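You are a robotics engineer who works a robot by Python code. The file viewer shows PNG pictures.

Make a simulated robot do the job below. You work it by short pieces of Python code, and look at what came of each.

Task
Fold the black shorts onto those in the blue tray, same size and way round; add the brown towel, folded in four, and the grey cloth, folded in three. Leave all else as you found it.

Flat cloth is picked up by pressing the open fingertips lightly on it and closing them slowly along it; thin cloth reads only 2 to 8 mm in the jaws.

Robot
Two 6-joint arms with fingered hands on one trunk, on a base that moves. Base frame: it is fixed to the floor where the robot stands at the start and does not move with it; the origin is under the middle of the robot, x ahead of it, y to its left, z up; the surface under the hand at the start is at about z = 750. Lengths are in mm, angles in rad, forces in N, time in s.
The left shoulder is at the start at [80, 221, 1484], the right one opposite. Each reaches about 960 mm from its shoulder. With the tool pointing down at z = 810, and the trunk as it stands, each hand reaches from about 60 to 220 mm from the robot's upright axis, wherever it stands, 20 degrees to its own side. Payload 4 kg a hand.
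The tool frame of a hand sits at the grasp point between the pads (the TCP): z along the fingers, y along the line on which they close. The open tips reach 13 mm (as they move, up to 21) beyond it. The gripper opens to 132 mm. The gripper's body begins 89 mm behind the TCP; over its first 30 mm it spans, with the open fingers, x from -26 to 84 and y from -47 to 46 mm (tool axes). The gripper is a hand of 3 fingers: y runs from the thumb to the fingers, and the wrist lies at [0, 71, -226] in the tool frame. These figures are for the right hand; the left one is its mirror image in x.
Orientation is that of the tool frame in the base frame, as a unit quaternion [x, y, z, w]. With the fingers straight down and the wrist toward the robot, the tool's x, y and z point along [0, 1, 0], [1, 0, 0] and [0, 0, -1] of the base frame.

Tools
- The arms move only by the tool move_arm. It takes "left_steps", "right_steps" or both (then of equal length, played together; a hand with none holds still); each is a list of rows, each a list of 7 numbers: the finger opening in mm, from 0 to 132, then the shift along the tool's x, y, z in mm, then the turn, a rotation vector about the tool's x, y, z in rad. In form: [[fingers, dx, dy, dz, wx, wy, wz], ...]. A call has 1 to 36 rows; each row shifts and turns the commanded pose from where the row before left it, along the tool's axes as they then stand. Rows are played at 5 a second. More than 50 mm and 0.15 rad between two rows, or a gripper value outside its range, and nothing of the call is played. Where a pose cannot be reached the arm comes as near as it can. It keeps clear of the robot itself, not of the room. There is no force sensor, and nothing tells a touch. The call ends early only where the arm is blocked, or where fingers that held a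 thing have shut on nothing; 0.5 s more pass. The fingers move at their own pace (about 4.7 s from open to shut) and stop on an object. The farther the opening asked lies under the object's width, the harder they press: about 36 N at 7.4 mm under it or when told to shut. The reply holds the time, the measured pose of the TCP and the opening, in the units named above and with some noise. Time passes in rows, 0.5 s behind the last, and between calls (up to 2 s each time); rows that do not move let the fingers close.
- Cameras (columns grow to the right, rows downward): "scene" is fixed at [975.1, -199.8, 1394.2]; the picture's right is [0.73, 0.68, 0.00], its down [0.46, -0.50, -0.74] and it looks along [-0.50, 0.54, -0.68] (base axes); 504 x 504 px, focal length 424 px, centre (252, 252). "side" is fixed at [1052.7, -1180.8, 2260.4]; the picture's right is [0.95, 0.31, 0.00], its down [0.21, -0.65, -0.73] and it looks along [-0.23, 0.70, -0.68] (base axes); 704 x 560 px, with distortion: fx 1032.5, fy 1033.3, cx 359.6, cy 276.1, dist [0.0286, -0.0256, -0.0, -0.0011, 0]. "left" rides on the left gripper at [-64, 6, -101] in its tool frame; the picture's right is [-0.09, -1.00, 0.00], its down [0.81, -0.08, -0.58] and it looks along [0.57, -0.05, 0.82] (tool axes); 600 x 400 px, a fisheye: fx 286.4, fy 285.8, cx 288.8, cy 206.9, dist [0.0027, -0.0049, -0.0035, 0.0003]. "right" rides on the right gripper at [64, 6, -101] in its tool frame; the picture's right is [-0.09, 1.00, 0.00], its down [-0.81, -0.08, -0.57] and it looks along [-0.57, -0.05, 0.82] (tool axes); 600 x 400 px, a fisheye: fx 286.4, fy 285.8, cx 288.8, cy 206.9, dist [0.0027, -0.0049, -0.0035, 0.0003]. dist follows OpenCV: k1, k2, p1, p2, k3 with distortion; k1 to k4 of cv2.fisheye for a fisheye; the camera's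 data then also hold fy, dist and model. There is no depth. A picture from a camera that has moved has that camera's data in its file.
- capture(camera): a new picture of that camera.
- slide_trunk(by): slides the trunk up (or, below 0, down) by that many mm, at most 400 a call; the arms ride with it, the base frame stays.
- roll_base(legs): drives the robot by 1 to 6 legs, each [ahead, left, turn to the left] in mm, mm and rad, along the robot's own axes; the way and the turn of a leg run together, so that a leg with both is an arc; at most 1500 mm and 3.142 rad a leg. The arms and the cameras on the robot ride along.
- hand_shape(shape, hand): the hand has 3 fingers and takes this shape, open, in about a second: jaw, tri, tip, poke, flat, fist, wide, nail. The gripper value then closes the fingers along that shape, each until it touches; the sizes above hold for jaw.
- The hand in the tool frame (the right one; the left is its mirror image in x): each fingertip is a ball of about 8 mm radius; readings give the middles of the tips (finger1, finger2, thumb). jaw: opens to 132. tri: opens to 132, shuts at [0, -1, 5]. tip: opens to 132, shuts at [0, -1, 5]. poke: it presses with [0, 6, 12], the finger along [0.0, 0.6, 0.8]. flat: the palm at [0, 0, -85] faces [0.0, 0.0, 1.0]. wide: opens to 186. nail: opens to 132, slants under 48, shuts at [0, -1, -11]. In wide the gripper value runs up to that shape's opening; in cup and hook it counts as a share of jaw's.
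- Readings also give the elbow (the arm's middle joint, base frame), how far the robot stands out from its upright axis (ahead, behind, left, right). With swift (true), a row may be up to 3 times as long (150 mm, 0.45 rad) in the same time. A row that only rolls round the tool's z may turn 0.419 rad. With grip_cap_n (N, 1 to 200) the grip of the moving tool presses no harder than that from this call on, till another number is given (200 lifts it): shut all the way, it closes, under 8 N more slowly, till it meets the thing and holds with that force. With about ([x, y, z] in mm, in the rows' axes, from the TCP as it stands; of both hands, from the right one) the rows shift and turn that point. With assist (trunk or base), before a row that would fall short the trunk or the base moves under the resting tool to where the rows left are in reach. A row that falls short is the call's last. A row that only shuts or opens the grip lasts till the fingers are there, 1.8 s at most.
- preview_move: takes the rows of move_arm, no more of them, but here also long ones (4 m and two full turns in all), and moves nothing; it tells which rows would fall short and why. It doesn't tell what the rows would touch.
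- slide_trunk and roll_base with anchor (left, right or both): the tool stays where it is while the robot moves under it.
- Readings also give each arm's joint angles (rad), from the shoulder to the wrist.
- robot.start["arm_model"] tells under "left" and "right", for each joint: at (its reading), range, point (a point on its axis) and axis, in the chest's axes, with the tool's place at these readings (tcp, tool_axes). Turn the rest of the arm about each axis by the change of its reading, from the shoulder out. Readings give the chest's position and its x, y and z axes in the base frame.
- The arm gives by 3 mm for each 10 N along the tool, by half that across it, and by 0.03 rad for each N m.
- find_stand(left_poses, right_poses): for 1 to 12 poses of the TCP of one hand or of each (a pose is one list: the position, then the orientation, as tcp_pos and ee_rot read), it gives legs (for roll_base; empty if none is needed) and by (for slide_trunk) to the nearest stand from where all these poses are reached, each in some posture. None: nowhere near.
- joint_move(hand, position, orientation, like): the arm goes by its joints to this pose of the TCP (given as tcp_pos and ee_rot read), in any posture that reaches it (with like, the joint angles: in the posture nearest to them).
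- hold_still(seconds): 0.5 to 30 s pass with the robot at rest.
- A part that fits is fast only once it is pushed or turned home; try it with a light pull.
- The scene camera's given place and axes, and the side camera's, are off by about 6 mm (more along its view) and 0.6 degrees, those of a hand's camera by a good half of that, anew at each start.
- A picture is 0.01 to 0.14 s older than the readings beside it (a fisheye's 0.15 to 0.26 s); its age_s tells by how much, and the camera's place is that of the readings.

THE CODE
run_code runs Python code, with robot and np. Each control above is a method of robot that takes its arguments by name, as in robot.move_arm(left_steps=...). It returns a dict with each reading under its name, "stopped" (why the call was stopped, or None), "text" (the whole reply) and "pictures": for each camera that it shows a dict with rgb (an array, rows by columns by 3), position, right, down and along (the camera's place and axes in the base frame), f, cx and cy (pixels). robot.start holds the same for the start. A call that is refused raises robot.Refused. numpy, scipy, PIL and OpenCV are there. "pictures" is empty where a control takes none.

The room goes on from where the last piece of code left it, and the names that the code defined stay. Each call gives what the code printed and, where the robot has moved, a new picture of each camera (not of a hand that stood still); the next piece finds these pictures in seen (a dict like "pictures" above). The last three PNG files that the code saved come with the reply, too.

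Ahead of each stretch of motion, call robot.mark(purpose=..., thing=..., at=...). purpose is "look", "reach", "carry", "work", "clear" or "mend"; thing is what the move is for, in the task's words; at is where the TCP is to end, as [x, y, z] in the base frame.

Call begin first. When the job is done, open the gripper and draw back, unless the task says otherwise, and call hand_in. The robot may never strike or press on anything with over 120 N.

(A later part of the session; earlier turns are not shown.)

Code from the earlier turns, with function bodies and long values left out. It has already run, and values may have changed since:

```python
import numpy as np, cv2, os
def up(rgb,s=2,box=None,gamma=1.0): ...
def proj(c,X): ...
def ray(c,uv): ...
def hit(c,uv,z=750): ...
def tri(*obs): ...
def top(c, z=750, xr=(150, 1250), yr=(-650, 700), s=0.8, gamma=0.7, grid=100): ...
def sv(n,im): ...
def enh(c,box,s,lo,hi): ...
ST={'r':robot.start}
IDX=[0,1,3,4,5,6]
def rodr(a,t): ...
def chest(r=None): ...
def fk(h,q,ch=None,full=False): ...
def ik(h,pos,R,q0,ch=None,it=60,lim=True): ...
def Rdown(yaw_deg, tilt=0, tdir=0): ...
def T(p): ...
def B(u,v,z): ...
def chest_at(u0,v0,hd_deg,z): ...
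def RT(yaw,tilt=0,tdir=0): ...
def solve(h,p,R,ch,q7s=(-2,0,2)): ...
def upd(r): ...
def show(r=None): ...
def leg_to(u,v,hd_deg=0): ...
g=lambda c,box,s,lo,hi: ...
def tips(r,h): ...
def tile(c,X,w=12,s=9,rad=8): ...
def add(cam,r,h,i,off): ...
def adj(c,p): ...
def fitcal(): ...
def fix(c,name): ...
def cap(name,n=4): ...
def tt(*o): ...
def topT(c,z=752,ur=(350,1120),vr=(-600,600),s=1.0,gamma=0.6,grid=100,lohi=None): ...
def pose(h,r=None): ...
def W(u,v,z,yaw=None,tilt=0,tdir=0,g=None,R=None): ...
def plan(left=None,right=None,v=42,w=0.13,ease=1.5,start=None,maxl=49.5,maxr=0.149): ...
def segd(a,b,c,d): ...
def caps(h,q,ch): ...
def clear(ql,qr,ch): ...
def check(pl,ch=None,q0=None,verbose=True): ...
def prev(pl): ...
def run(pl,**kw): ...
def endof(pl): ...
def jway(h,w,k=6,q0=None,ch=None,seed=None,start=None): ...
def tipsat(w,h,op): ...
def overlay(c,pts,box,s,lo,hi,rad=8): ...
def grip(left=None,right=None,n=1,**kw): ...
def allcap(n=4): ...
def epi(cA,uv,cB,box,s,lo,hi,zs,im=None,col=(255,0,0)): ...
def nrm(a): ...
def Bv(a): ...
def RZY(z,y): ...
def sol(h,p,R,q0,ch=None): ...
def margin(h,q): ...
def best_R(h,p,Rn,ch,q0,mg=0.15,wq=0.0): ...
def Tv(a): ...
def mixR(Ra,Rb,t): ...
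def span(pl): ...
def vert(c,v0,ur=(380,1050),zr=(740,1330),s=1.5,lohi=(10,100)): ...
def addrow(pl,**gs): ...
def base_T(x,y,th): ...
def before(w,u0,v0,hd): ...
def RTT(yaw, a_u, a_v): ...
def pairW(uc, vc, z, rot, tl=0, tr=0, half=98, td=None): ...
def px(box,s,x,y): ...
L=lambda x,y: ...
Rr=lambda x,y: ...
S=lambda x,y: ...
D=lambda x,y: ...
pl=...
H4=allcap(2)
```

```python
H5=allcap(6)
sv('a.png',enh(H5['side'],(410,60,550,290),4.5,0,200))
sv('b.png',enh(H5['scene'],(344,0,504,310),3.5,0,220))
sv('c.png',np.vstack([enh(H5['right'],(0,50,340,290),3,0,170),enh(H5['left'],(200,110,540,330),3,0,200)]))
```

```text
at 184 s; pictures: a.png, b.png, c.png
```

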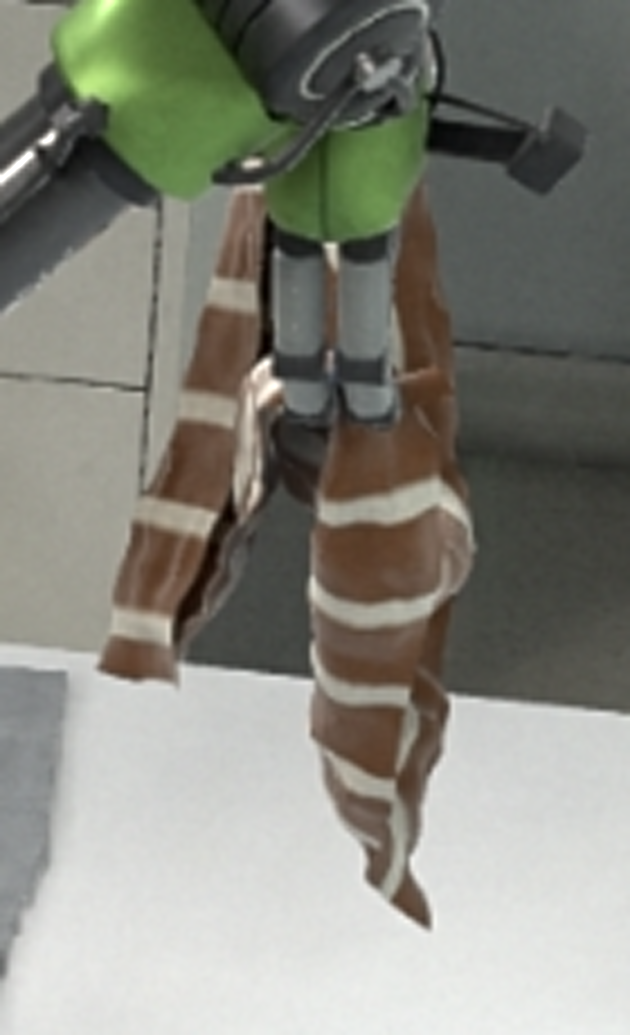

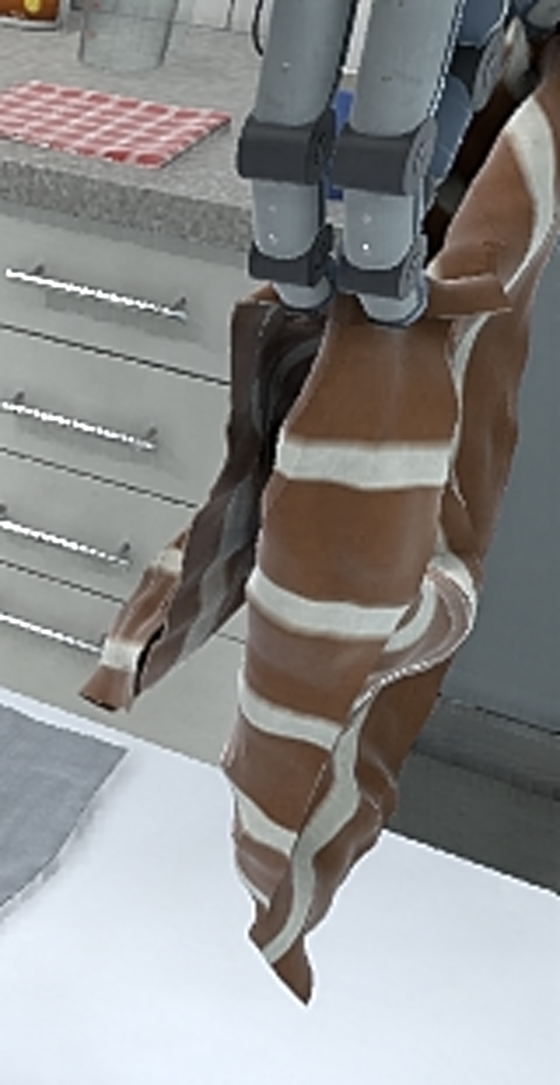

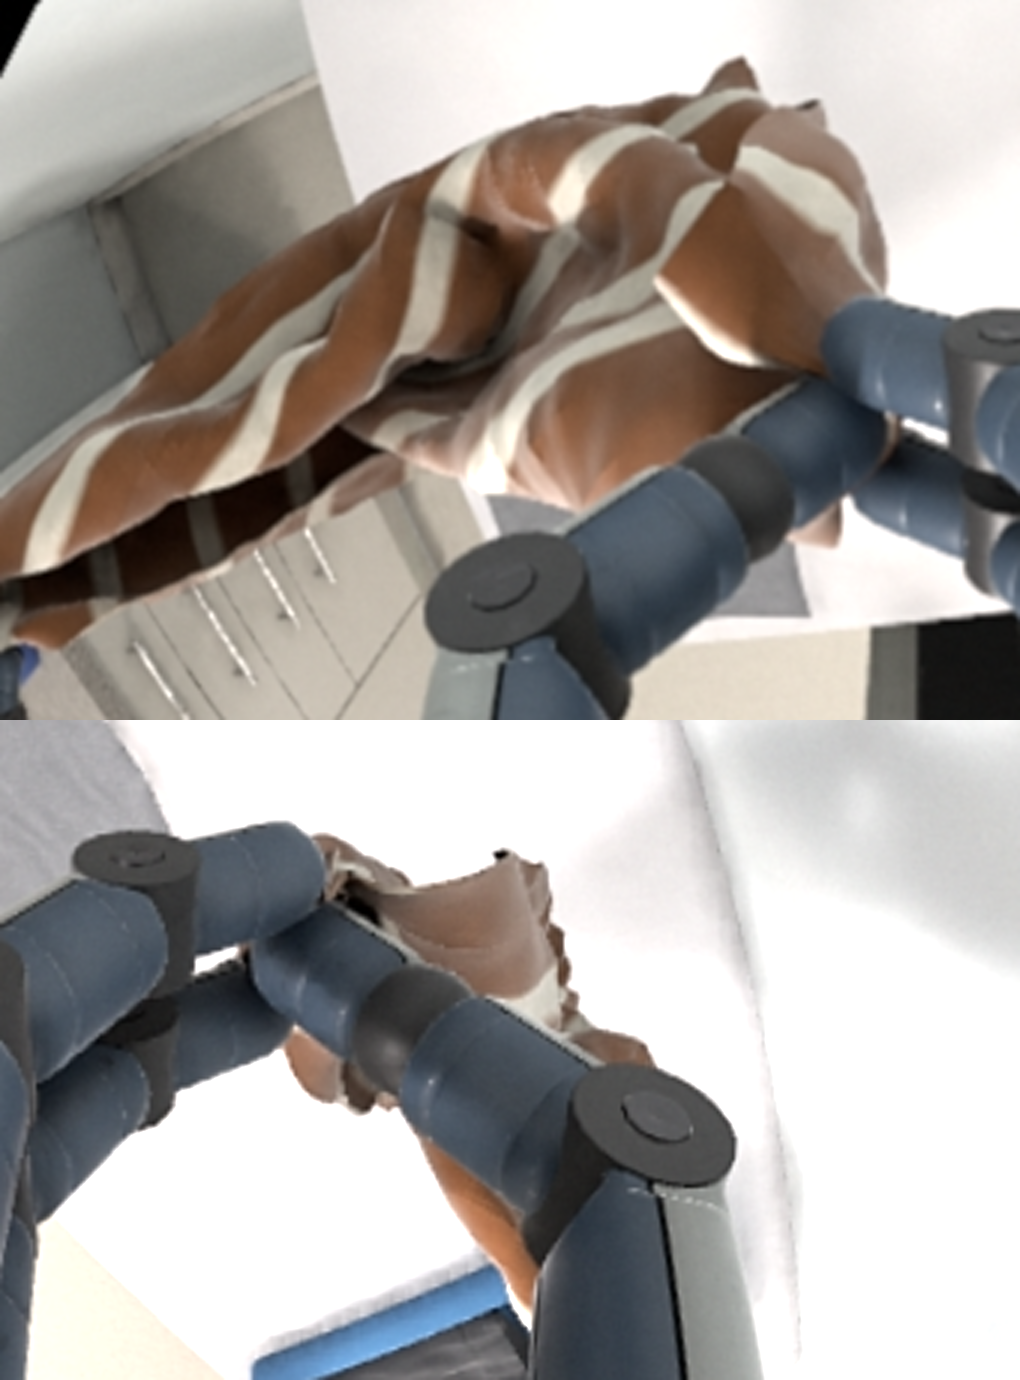

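```python
D=lambda x,y:(H5['side'],px((410,60),4.5,x,y)); S=lambda x,y:(H5['scene'],px((344,0),3.5,x,y)); Rr=lambda x,y:(H5['right'],px((0,50),3,x,y))
C3,e=tt(D(430,930),S(308,1003),Rr(742,58)); print('C3',C3,e)
C4,e=tt(D(98,668),S(80,695),Rr(838,547)); print('C4',C4,e)
C4b,e=tt(D(178,685),S(127,710)); print('C4b',C4b,e)
for nm,c in [('C3',C3),('C4',C4),('C4b',C4b)]:
    print(nm,[round(np.linalg.norm(c-T(pose(h)[0]))) for h in ['left','right']])
for a,b in [((318,515),(280,455)),((311,585),(250,575)),((312,655),(238,690)),((315,740),(226,770)),((368,880),(252,945))]:
    print(tt(D(*a),S(*b)))
for a,b in [((112,620),(103,652)),((135,505),(160,555))]: print(tt(D(*a),S(*b)))
```

```text
C3 [901. 182. 929.] [0.9 2.  2.7]
C4 [ 758.8  148.4 1082.5] [ 3.9 35.  35.2]
C4b [ 783.4  234.5 1003. ] [0.5 0.5]
C3 [428, 330]
C4 [352, 190]
C4b [330, 279]
(array([ 840.7,  119.1, 1188.8]), array([1.3, 1.3]))
(array([ 838.6,  141.5, 1136.5]), array([0.3, 0.3]))
(array([ 839.4,  179.3, 1069.6]), array([2.2, 2.2]))
(array([ 846.1,  159.3, 1044.7]), array([0.4, 0.4]))
(array([873.5, 183.7, 948.6]), array([1.7, 1.7]))
(array([748.7, 293.1, 988.2]), array([0., 0.]))
(array([ 753.2,  331.2, 1024.4]), array([1.2, 1.2]))
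at 184 s; pictures: none, as the robot has not moved
```

```python
print(tt(D(98,668),S(80,695)))
stand2=(283,-15,0)
leg=leg_to(*stand2); print(leg)
# simulate the start after the roll
dv=B(283,-15,0)-np.r_[ST['r']['robot x, y, heading'][:2],0]
st={h:(pose(h)[0]+dv,pose(h)[1]) for h in ['left','right']}
ch=(chest()[0]+dv,chest()[1])
def mk(st=None):
    return plan(left=[W(805,250,1262,143,8,10),W(795,195,1275,140,10,0),W(795,195,1275,140,10,0)],
        right=[W(815,-60,1235,-88,12,20,g=20),W(730,-60,1150,-62,40,42,g=60),W(660,0,1010,-35,62,55,g=60)],v=40,start=st)
pl=mk(st); check(pl,ch); span(pl)
```

```text
(array([744.2, 287.2, 964.6]), array([0.6, 0.6]))
[-0.5931888283107714, -148.76358107400586, -0.0056096475964366455]
left rows 13 bad [] 
   qmin [ 0.09  0.23  2.14  0.5  -1.83  2.49] qmax [ 0.33  0.29  2.33  0.57 -1.81  2.63] maxstep 0.08 elbow z 1224
right rows 13 bad [] 
   qmin [-0.26 -0.35  1.73  0.69 -1.9   0.15] qmax [-0.03  0.45  2.21  1.2  -1.53  2.27] maxstep 0.23 elbow z 1203
arm-arm clearance 221 at 4
span [342, 335, 315, 301, 290, 284, 282, 286, 295, 305, 316, 330, 348, 356]
at 184 s; pictures: none, as the robot has not moved
```

```python
robot.mark(purpose='work',thing='brown towel',at=B(795,195,1275).tolist())
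r=upd(robot.roll_base(legs=[leg])); show()
pl=mk(); check(pl); 
pv=robot.preview_move(**{h+'_steps':pl[h]['rows'] for h in pl}); print(pv['text'][:200])
if 'every row is in reach' in pv['text']:
    robot.mark(purpose='reach',thing='brown towel',at=B(660,0,1010).tolist())
    r=run(pl)
```

```text
t 186.1 stopped None base [283.9, 28.7, 0.138] chest z 1579.8
  left uvz [ 815.1  304.3 1247.3] grip 0.0 y [-0.81  0.58 -0.06] z [ 0.09  0.03 -1.  ] q [ 0.33  0.28  0.    2.16  0.57 -1.84  2.49]
  right uvz [ 846.   -36.4 1248.1] grip 0.0 y [-0.1  -0.99 -0.04] z [ 0.09  0.03 -1.  ] q [-0.26  0.44  0.    1.91  0.69 -1.88  2.27]
left rows 13 bad [] 
   qmin [ 0.09  0.22  2.15  0.5  -1.84  2.49] qmax [ 0.33  0.29  2.34  0.58 -1.82  2.63] maxstep 0.08 elbow z 1223
right rows 13 bad [] 
   qmin [-0.26 -0.35  1.73  0.69 -1.9   0.15] qmax [-0.03  0.45  2.21  1.2  -1.53  2.27] maxstep 0.22 elbow z 1203
arm-arm clearance 221 at 4
every row is in reach
left fingertips at the last pose, as now bent (base frame): [[768.0, 309.0, 1271.0], [753.0, 290.0, 1269.0], [767.0, 295.0, 1274.0]]
right fingertips at the last pose, as now ben
t 189.3 stopped None base [283.9, 28.8, 0.138] chest z 1579.8
  left uvz [ 795.   192.8 1275.1] grip 0.0 y [-0.76  0.64 -0.13] z [ 0.17  0.   -0.99] q [ 0.09  0.22  0.    2.34  0.5  -1.82  2.63]
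  right uvz [ 660.2   -1.2 1010.2] grip 59.4 y [ 0.82 -0.58  0.  ] z [ 0.51  0.72 -0.47] q [-0.12 -0.35  0.    1.74  1.21 -1.53  0.15]
  err left [ 0.  -2.2  0.1] 0.005 tips [[-12.2, 0.4, 5.4], [12.0, 1.8, 4.6], [-0.4, -5.8, 2.6]]
  err right [ 0.2 -1.2  0.2] 0.006 tips [[12.3, 37.5, 5.2], [-12.3, 37.7, 4.7], [-0.1, -39.8, 4.2]]
at 189 s; pictures: scene, right, left, side
```

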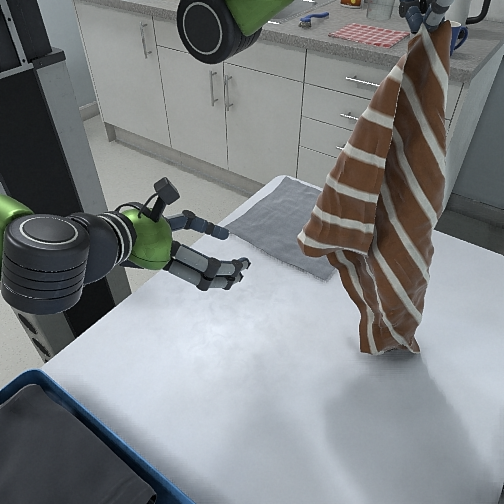

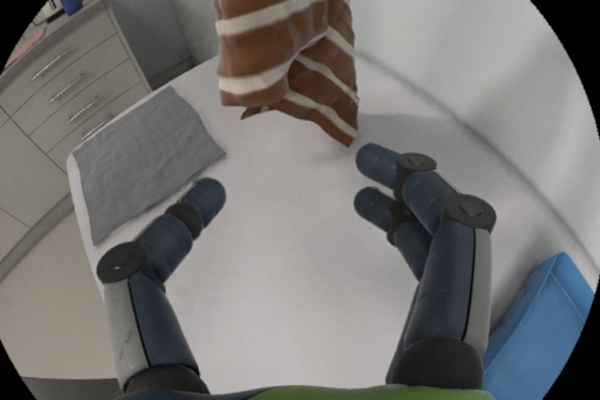

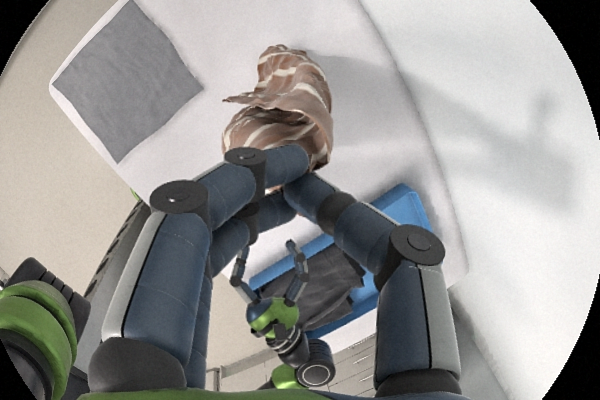

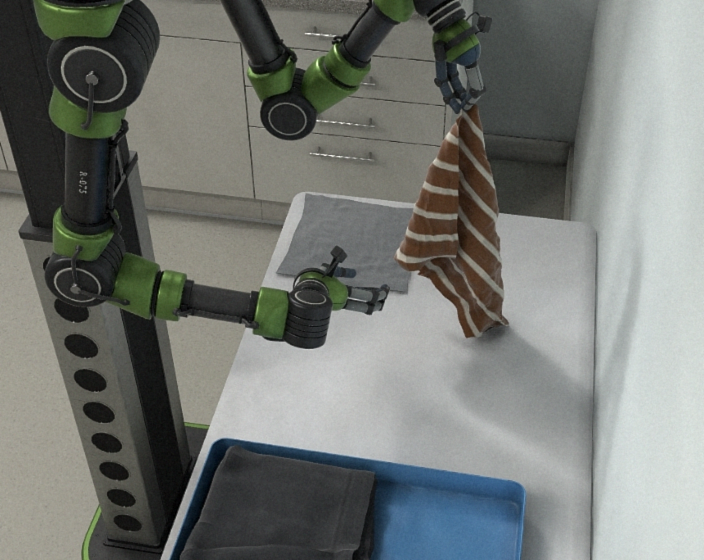

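```python
H6=allcap(5)
sv('a.png',enh(H6['side'],(380,170,520,350),5,0,200))
sv('b.png',enh(H6['scene'],(280,150,450,370),4.5,0,220))
sv('c.png',np.vstack([enh(H6['right'],(180,0,400,160),4,0,170),enh(H6['left'],(180,30,400,210),4,0,220)]))
```

```text
at 193 s; pictures: a.png, b.png, c.png
```

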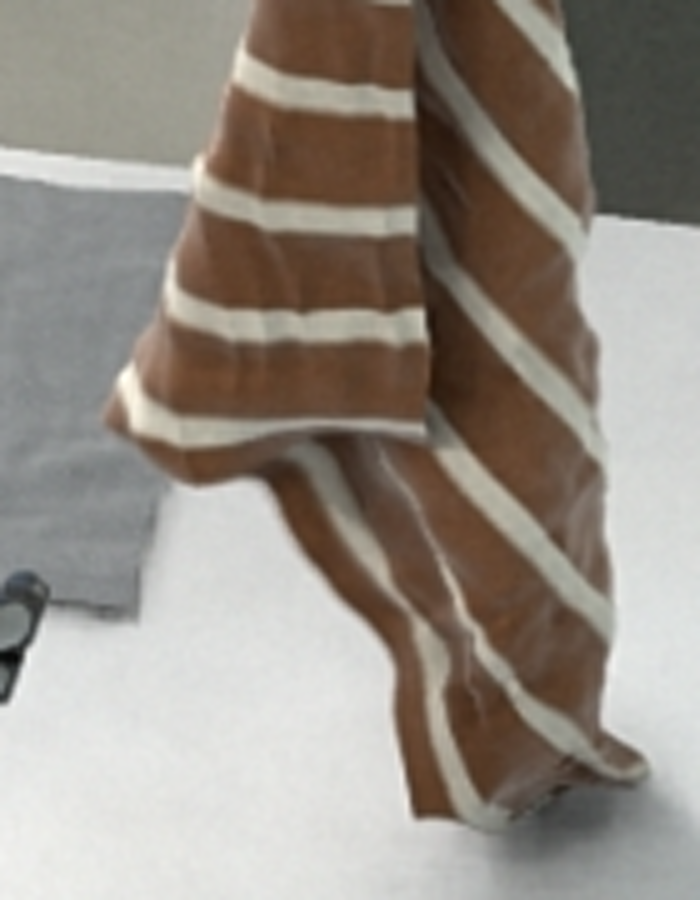

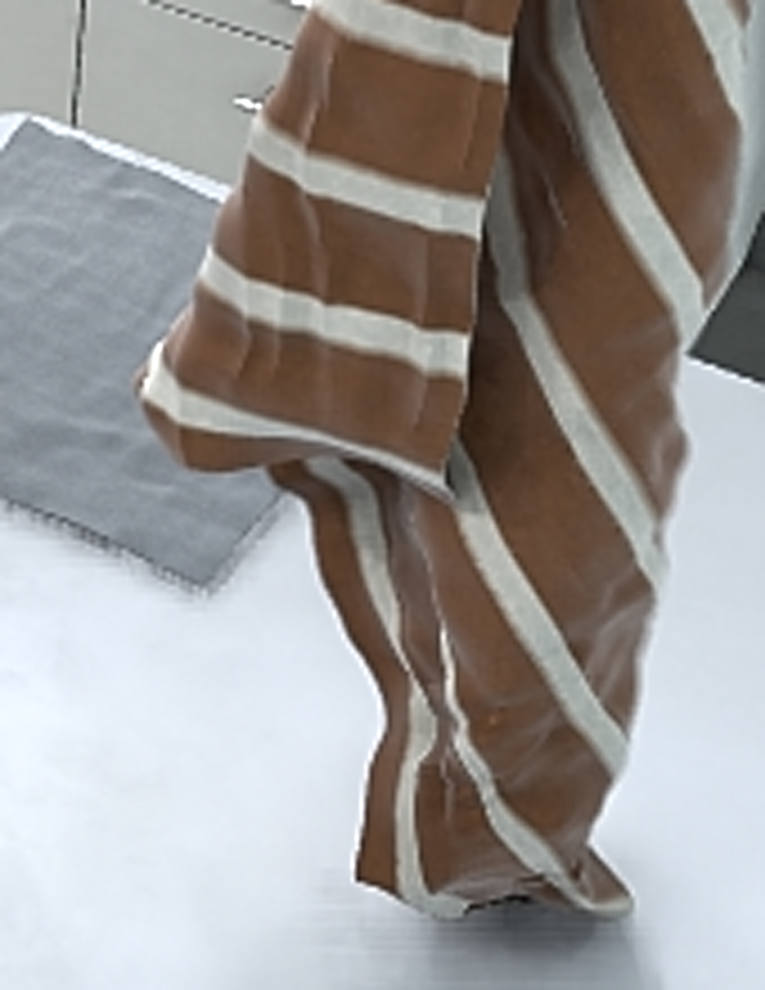

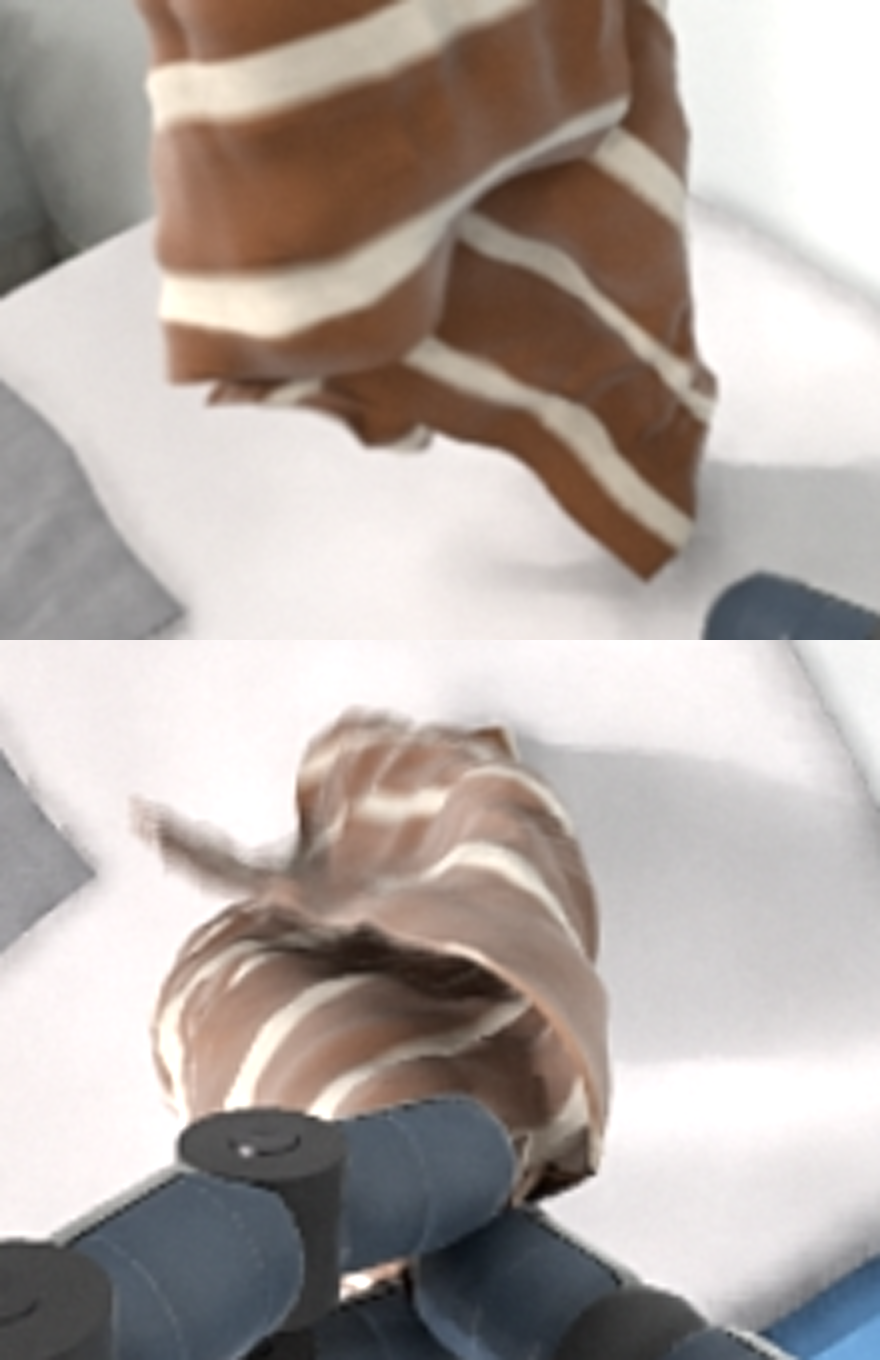

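```python
H6=allcap(5)
sv('a.png',enh(H6['side'],(430,220,490,280),14,0,200))
sv('b.png',enh(H6['scene'],(340,215,410,285),12,0,220))
sv('c.png',enh(H6['right'],(280,0,370,80),11,0,170))
D=lambda x,y:(H6['side'],px((380,170),5,x,y)); S=lambda x,y:(H6['scene'],px((280,150),4.5,x,y)); Rr=lambda x,y:(H6['right'],px((180,0),4,x,y))
print('edge s4',tt(D(413,102),S(508,58)))
print('edge s5',tt(D(418,220),S(480,218)))
print('edge s6',tt(D(425,325),S(466,355)))
print('edge s7',tt(D(426,428),S(445,480),Rr(627,103)))
print('cone',tt(D(104,425),S(135,392)))
print('cone2',tt(D(185,484),S(190,470)))
print('C2',tt(D(415,818),S(358,880),Rr(647,580)))
print('left pinch',T(pose('left')[0]))
```

```text
edge s4 (array([ 809.2,  153. , 1122.8]), array([0.2, 0.2]))
edge s5 (array([ 815.1,  143.7, 1076.9]), array([0.3, 0.3]))
edge s6 (array([ 821.1,  143.6, 1028.4]), array([0., 0.]))
edge s7 (array([825.2, 141.1, 978.4]), array([1.7, 1.6, 3.3]))
cone (array([700.6, 168.3, 938. ]), array([0.8, 0.8]))
cone2 (array([735.1, 148.5, 931.2]), array([0.2, 0.2]))
C2 (array([835.1, 128.7, 785.1]), array([0.9, 0.9, 1.6]))
left pinch [ 795.   192.8 1275.1]
at 193 s; pictures: a.png, b.png, c.png
```

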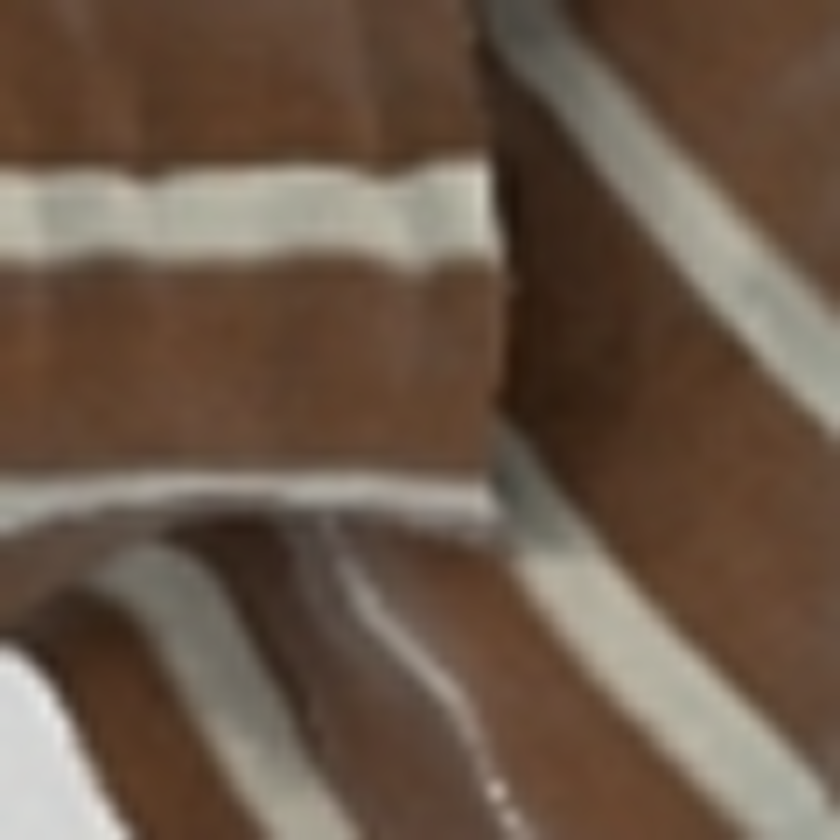

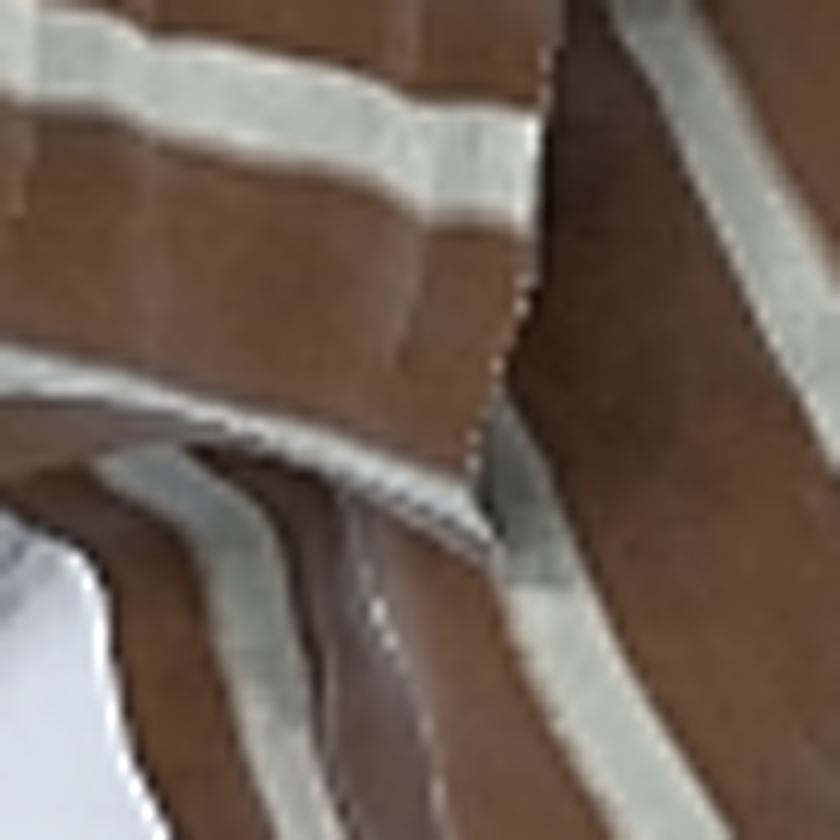

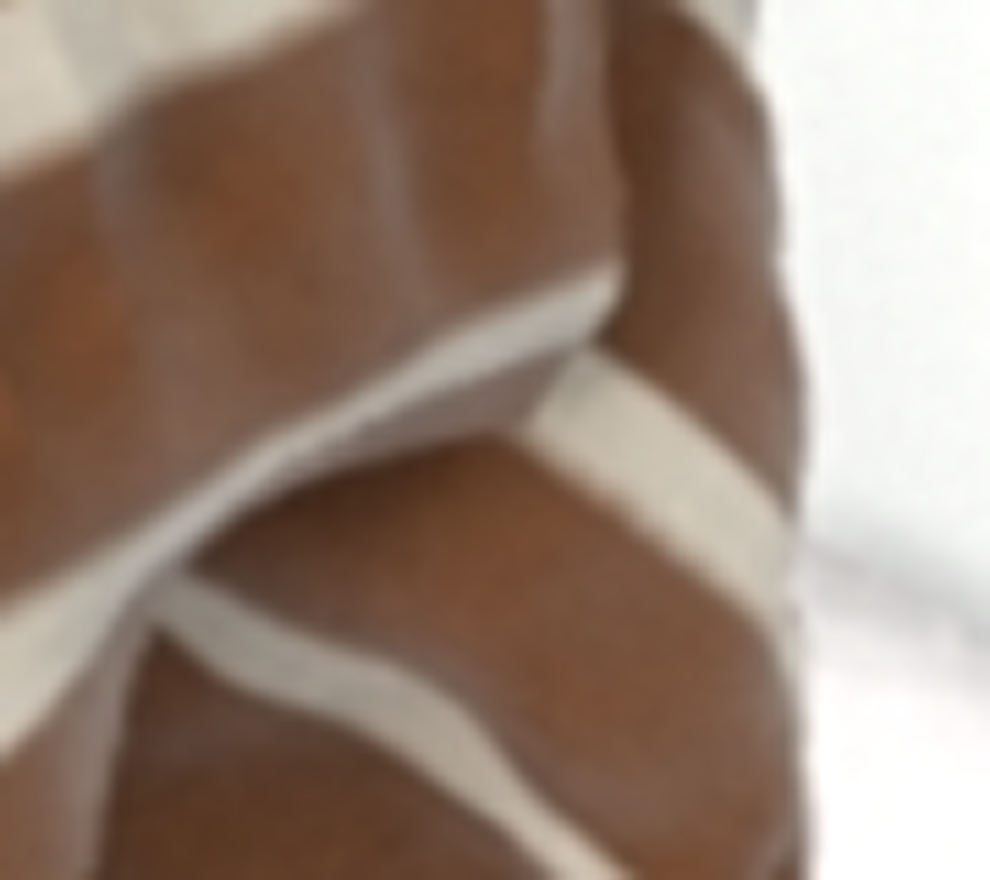

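```python
D2=lambda x,y:(H6['side'],px((430,220),14,x,y)); S2=lambda x,y:(H6['scene'],px((340,215),12,x,y)); R2=lambda x,y:(H6['right'],px((280,0),11,x,y))
print('corner',tt(D2(515,555),S2(497,560),R2(530,425)))
print('s7 top',tt(D2(492,485),S2(468,485),R2(622,265)))
def curve(fa,pa,fb,pb):
    pb=np.array(pb,float); t=np.linspace(0,len(pb)-1,300); q=np.array([np.interp(t,np.arange(len(pb)),pb[:,k]) for k in (0,1)]).T
    for p in pa:
        res=[tri(fa(*p),fb(*x)) for x in q]; i=int(np.argmin([np.sum(r[1]) for r in res])); print(p,T(res[i][0]),np.round(res[i][1],2),i)
print('stripe behind the corner')
curve(S,[(460,480),(478,530),(510,590),(560,670),(615,755)],D,[(415,385),(435,425),(470,470),(520,530),(570,585),(608,630)])
print('stripe above')
curve(S,[(500,230),(520,310),(560,385),(610,480),(655,565)],D,[(415,200),(432,255),(480,315),(540,385),(600,460)])
print('flap s7')
curve(S,[(420,468),(380,452),(330,435),(250,422),(190,412)],Rr,[(627,105),(580,125),(520,160),(460,205),(400,255),(330,290),(250,305),(165,298)])
print('flap s6')
curve(S,[(430,352),(380,338),(300,312),(240,290)],Rr,[(520,-5),(440,20),(350,55),(280,82),(200,95),(150,95)])
```

```text
corner (array([827.3, 156.3, 956.1]), array([1.3, 2.8, 4. ]))
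s7 top (array([824.7, 141.2, 980.6]), array([1.8, 1.6, 3.4]))
stripe behind the corner
(460, 480) [827.6 150.7 974.4] [0.01 0.01] 59
(478, 530) [839.9 139.4 967.8] [0.03 0.03] 108
(510, 590) [854.3 143.  945.5] [0.02 0.02] 153
(560, 670) [874.9 159.5 904.4] [0.05 0.05] 212
(615, 755) [899.3 183.5 851.5] [0.08 0.08] 292
stripe above
(500, 230) [ 814.7  170.6 1056.5] [0.03 0.03] 24
(520, 310) [ 826.   174.2 1028.4] [0.01 0.01] 98
(560, 385) [841.3 190.2 994.1] [0.03 0.03] 156
(610, 480) [864.9 195.6 960.2] [0.02 0.02] 226
(655, 565) [885.7 215.  915.4] [0.02 0.02] 286
flap s7
(420, 468) [780.9 278.4 858. ] [0.03 0.03] 247
(380, 452) [768.1 261.2 873.1] [0.01 0.01] 254
(330, 435) [754.4 235.9 893.9] [0. 0.] 258
(250, 422) [739.9 186.1 929.2] [0.04 0.04] 246
(190, 412) [730.1 152.7 953.2] [0. 0.] 235
flap s6
(430, 352) [799.5 182.9 993.1] [0.01 0.01] 66
(380, 338) [783.8 176.5 996. ] [0.01 0.01] 90
(300, 312) [757.2 169.9 999.3] [0.02 0.02] 149
(240, 290) [ 737.8  162.2 1004.8] [0.01 0.01] 197
at 193 s; pictures: none, as the robot has not moved
```

```python
pl=plan(left=[W(795,193,1305,62,10,0)],w=0.11,ease=3)
check(pl); 
pv=robot.preview_move(left_steps=pl['left']['rows']); print(pv['text'][:200])
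if 'every row is in reach' in pv['text']:
    robot.mark(purpose='work',thing='brown towel',at=B(795,193,1305).tolist())
    r=run(pl)
```

```text
left rows 16 bad [(6, 4, np.float64(0.02)), (7, 16, np.float64(0.07)), (8, 28, np.float64(0.13)), (9, 41, np.float64(0.18)), (10, 55, np.float64(0.24)), (11, 68, np.float64(0.31))] 
   qmin [ 0.09  0.23  2.06  0.5  -2.01  1.94] qmax [ 0.16  0.54  2.33  1.23 -1.81  2.63] maxstep 0.07 elbow z 1224
arm-arm clearance 235 at 0
left hand would fall short: row 7, 8, 9, 10, 11, 12, 13, 14 (row 7: joint 5 at its end (1 is at the shoulder); short by 3.0 mm and 0.087 rad; no clear posture reaches the last pose from here; it does
at 193 s; pictures: scene, side
```

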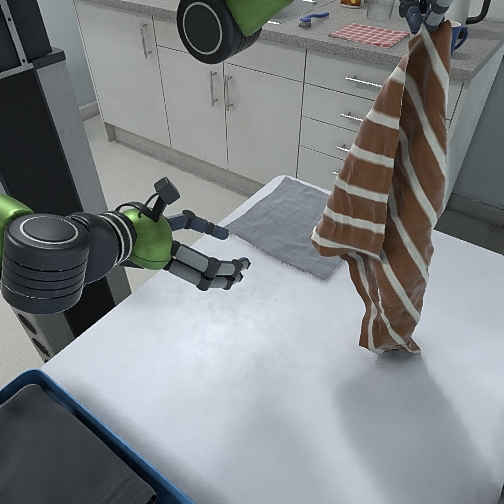

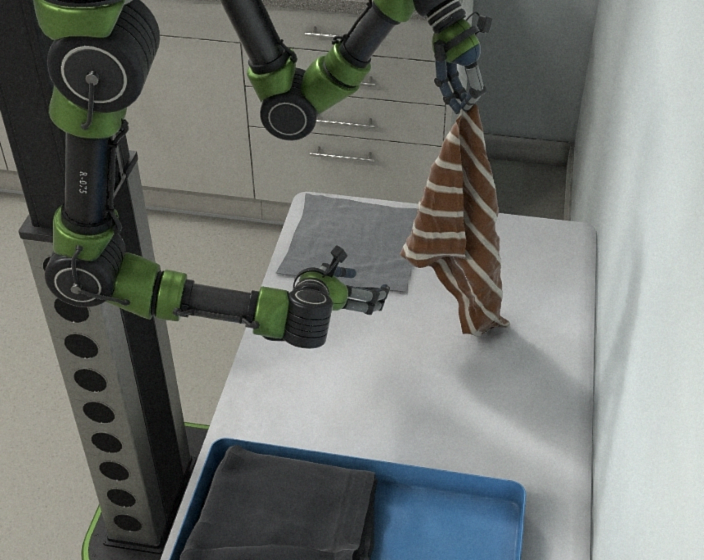

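```python
q0=ST['r']['left_joint angles']
for yw in [75,62,50]:
  for z in [1275,1300]:
    q,Rb,e,d=best_R('left',B(795,193,z),RT(yw),chest(),q0,mg=0.1)
    print(yw,z,q[IDX].round(2),round(e,1),round(d,1),'z',T(Rb[:,2]*100),'y',T(Rb[:,1]*100))
```

```text
75 1275 [ 0.28  0.18  2.28  1.08 -1.91  1.94] 0.0 34.5 z [ 41.5 -18.1 -89.1] y [ -6.7  97.1 -22.8]
75 1300 [ 0.32  0.22  2.29  1.18 -1.91  2.02] 0.0 36.5 z [ 41.6 -24.4 -87.6] y [ -6.7  95.3 -29.7]
62 1275 [ 0.29  0.13  2.32  1.08 -1.91  1.75] 0.0 42.6 z [ 51.4 -16.7 -84.1] y [  5.2  98.5 -16.4]
62 1300 [ 0.33  0.18  2.31  1.2  -1.91  1.85] 0.0 44.6 z [ 50.3 -24.7 -82.8] y [  5.   96.5 -25.7]
50 1275 [ 0.26  0.07  2.37  1.   -1.91  1.53] 0.0 50.1 z [ 62.5 -11.4 -77.2] y [15.4 98.8 -2.1]
50 1300 [ 0.32  0.13  2.36  1.16 -1.91  1.65] 0.0 52.2 z [ 60.6 -21.  -76.7] y [ 14.8  97.7 -15.1]
at 193 s; pictures: none, as the robot has not moved
```

```python
q,Rb,e,d=best_R('left',B(800,193,1298),RT(66),chest(),q0,mg=0.1)
pl=plan(left=[W(800,193,1298,R=Rb)],w=0.11,ease=3)
check(pl)
pv=robot.preview_move(left_steps=pl['left']['rows']); print(pv['text'][:200])
if 'every row is in reach' in pv['text']:
    robot.mark(purpose='work',thing='brown towel',at=B(800,193,1298).tolist())
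    r=run(pl)
```

```text
left rows 12 bad [] 
   qmin [ 0.09  0.19  2.29  0.5  -1.91  1.9 ] qmax [ 0.32  0.23  2.35  1.19 -1.8   2.63] maxstep 0.08 elbow z 1219
arm-arm clearance 235 at 0
every row is in reach
left fingertips at the last pose, as now bent (base frame): [[779.0, 302.0, 1299.0], [758.0, 298.0, 1288.0], [768.0, 293.0, 1298.0]]
t 196.0 stopped None base [283.9, 28.8, 0.138] chest z 1579.8
  left uvz [ 800.   193.2 1297.9] grip 0.0 y [ 0.02  0.96 -0.27] z [ 0.47 -0.24 -0.85] q [ 0.32  0.2   0.    2.31  1.19 -1.91  1.9 ]
  right uvz [ 6.6020e+02 -1.0000e+00  1.0103e+03] grip 59.4 y [ 0.82 -0.58 -0.  ] z [ 0.51  0.72 -0.47] q [-0.12 -0.35  0.    1.74  1.21 -1.53  0.15]
  err left [-0.   0.2 -0.1] 0.004 tips [[-11.9, 0.2, 3.4], [11.9, 3.5, 6.4], [0.3, -5.0, 1.1]]
at 196 s; pictures: scene, left, side
```

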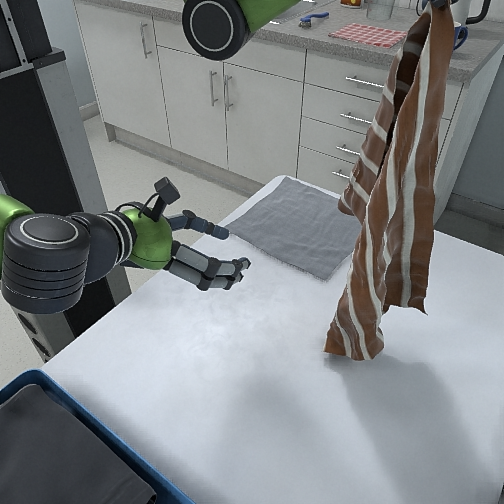

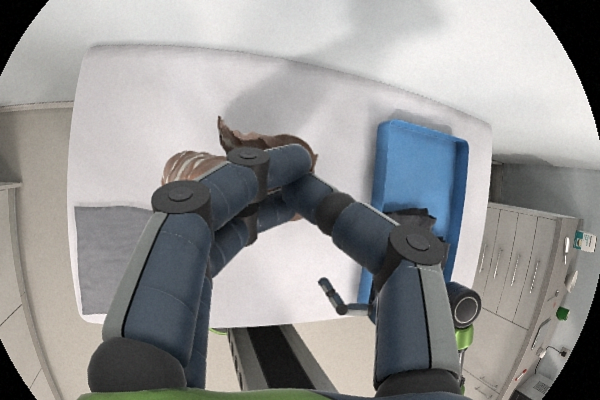

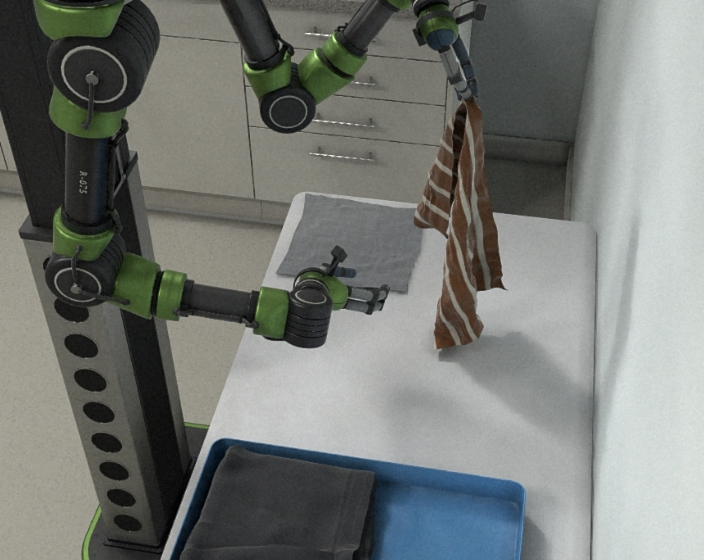

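```python
ims=[]
for i in range(6):
    c=cap('side',3); ims.append(enh(c,(390,80,530,370),1.6,0,200))
sv('a.png',np.hstack(ims))
H7=allcap(4)
sv('b.png',enh(H7['scene'],(290,0,480,380),2.6,0,220))
sv('c.png',enh(H7['right'],(160,0,440,200),3.5,0,170))
```

```text
at 201 s; pictures: a.png, b.png, c.png
```

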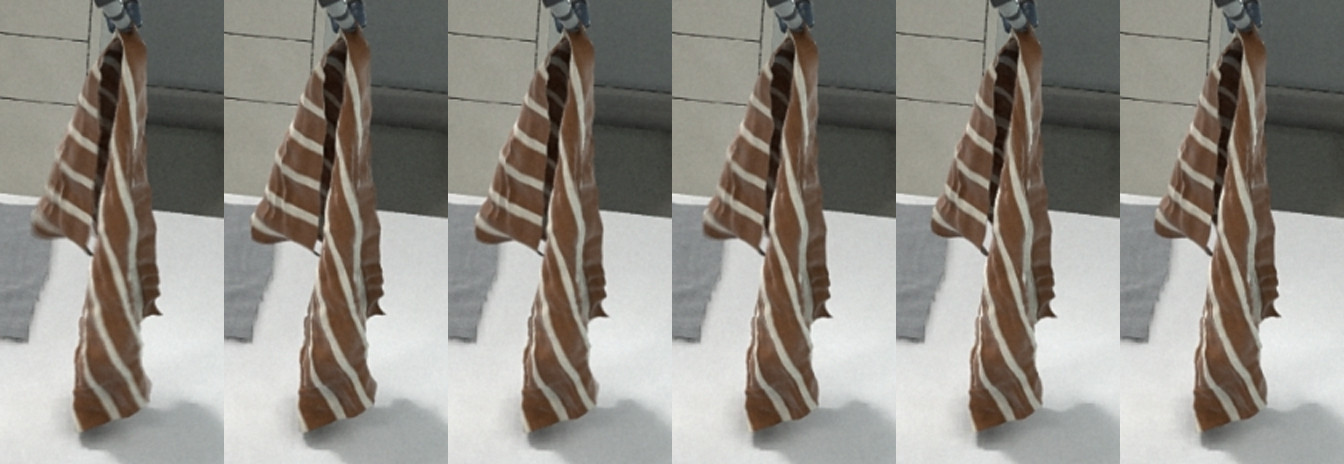

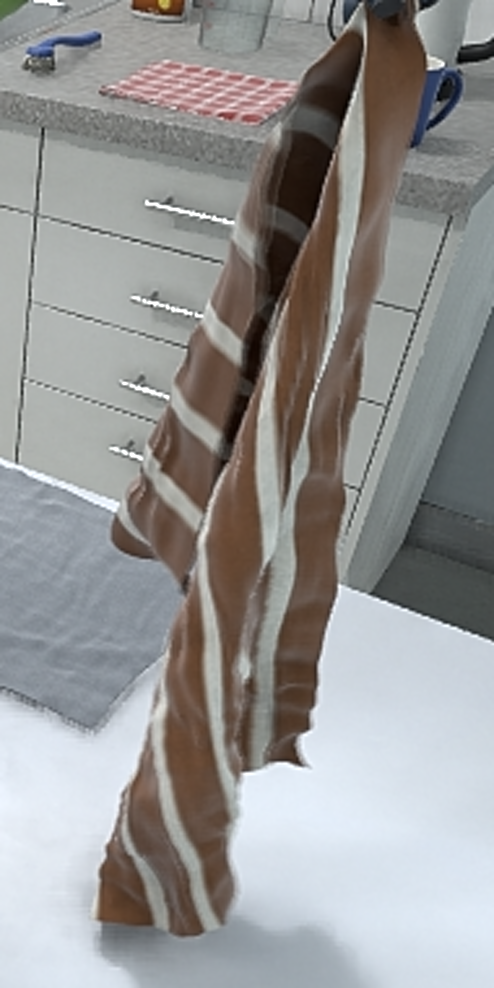

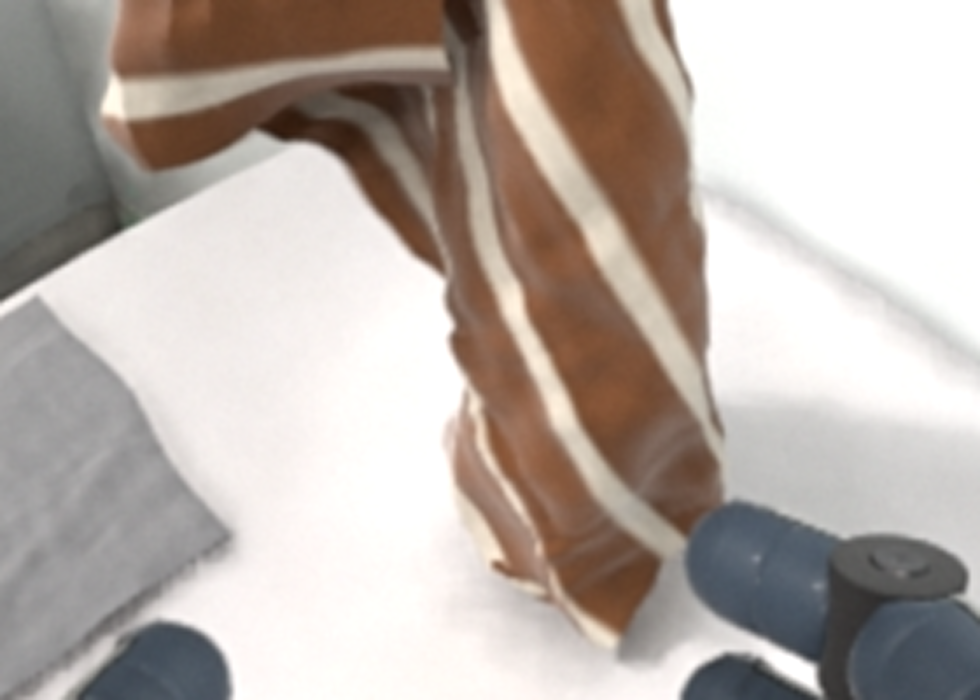

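```python
for i in range(8): c=cap('side',3)
H7=allcap(5)
sv('a.png',enh(H7['side'],(405,160,505,270),9,0,200))
sv('b.png',enh(H7['scene'],(325,130,425,250),8,0,220))
sv('c.png',enh(H7['right'],(180,0,380,120),5,0,170))
```

```text
at 202 s; pictures: a.png, b.png, c.png
```

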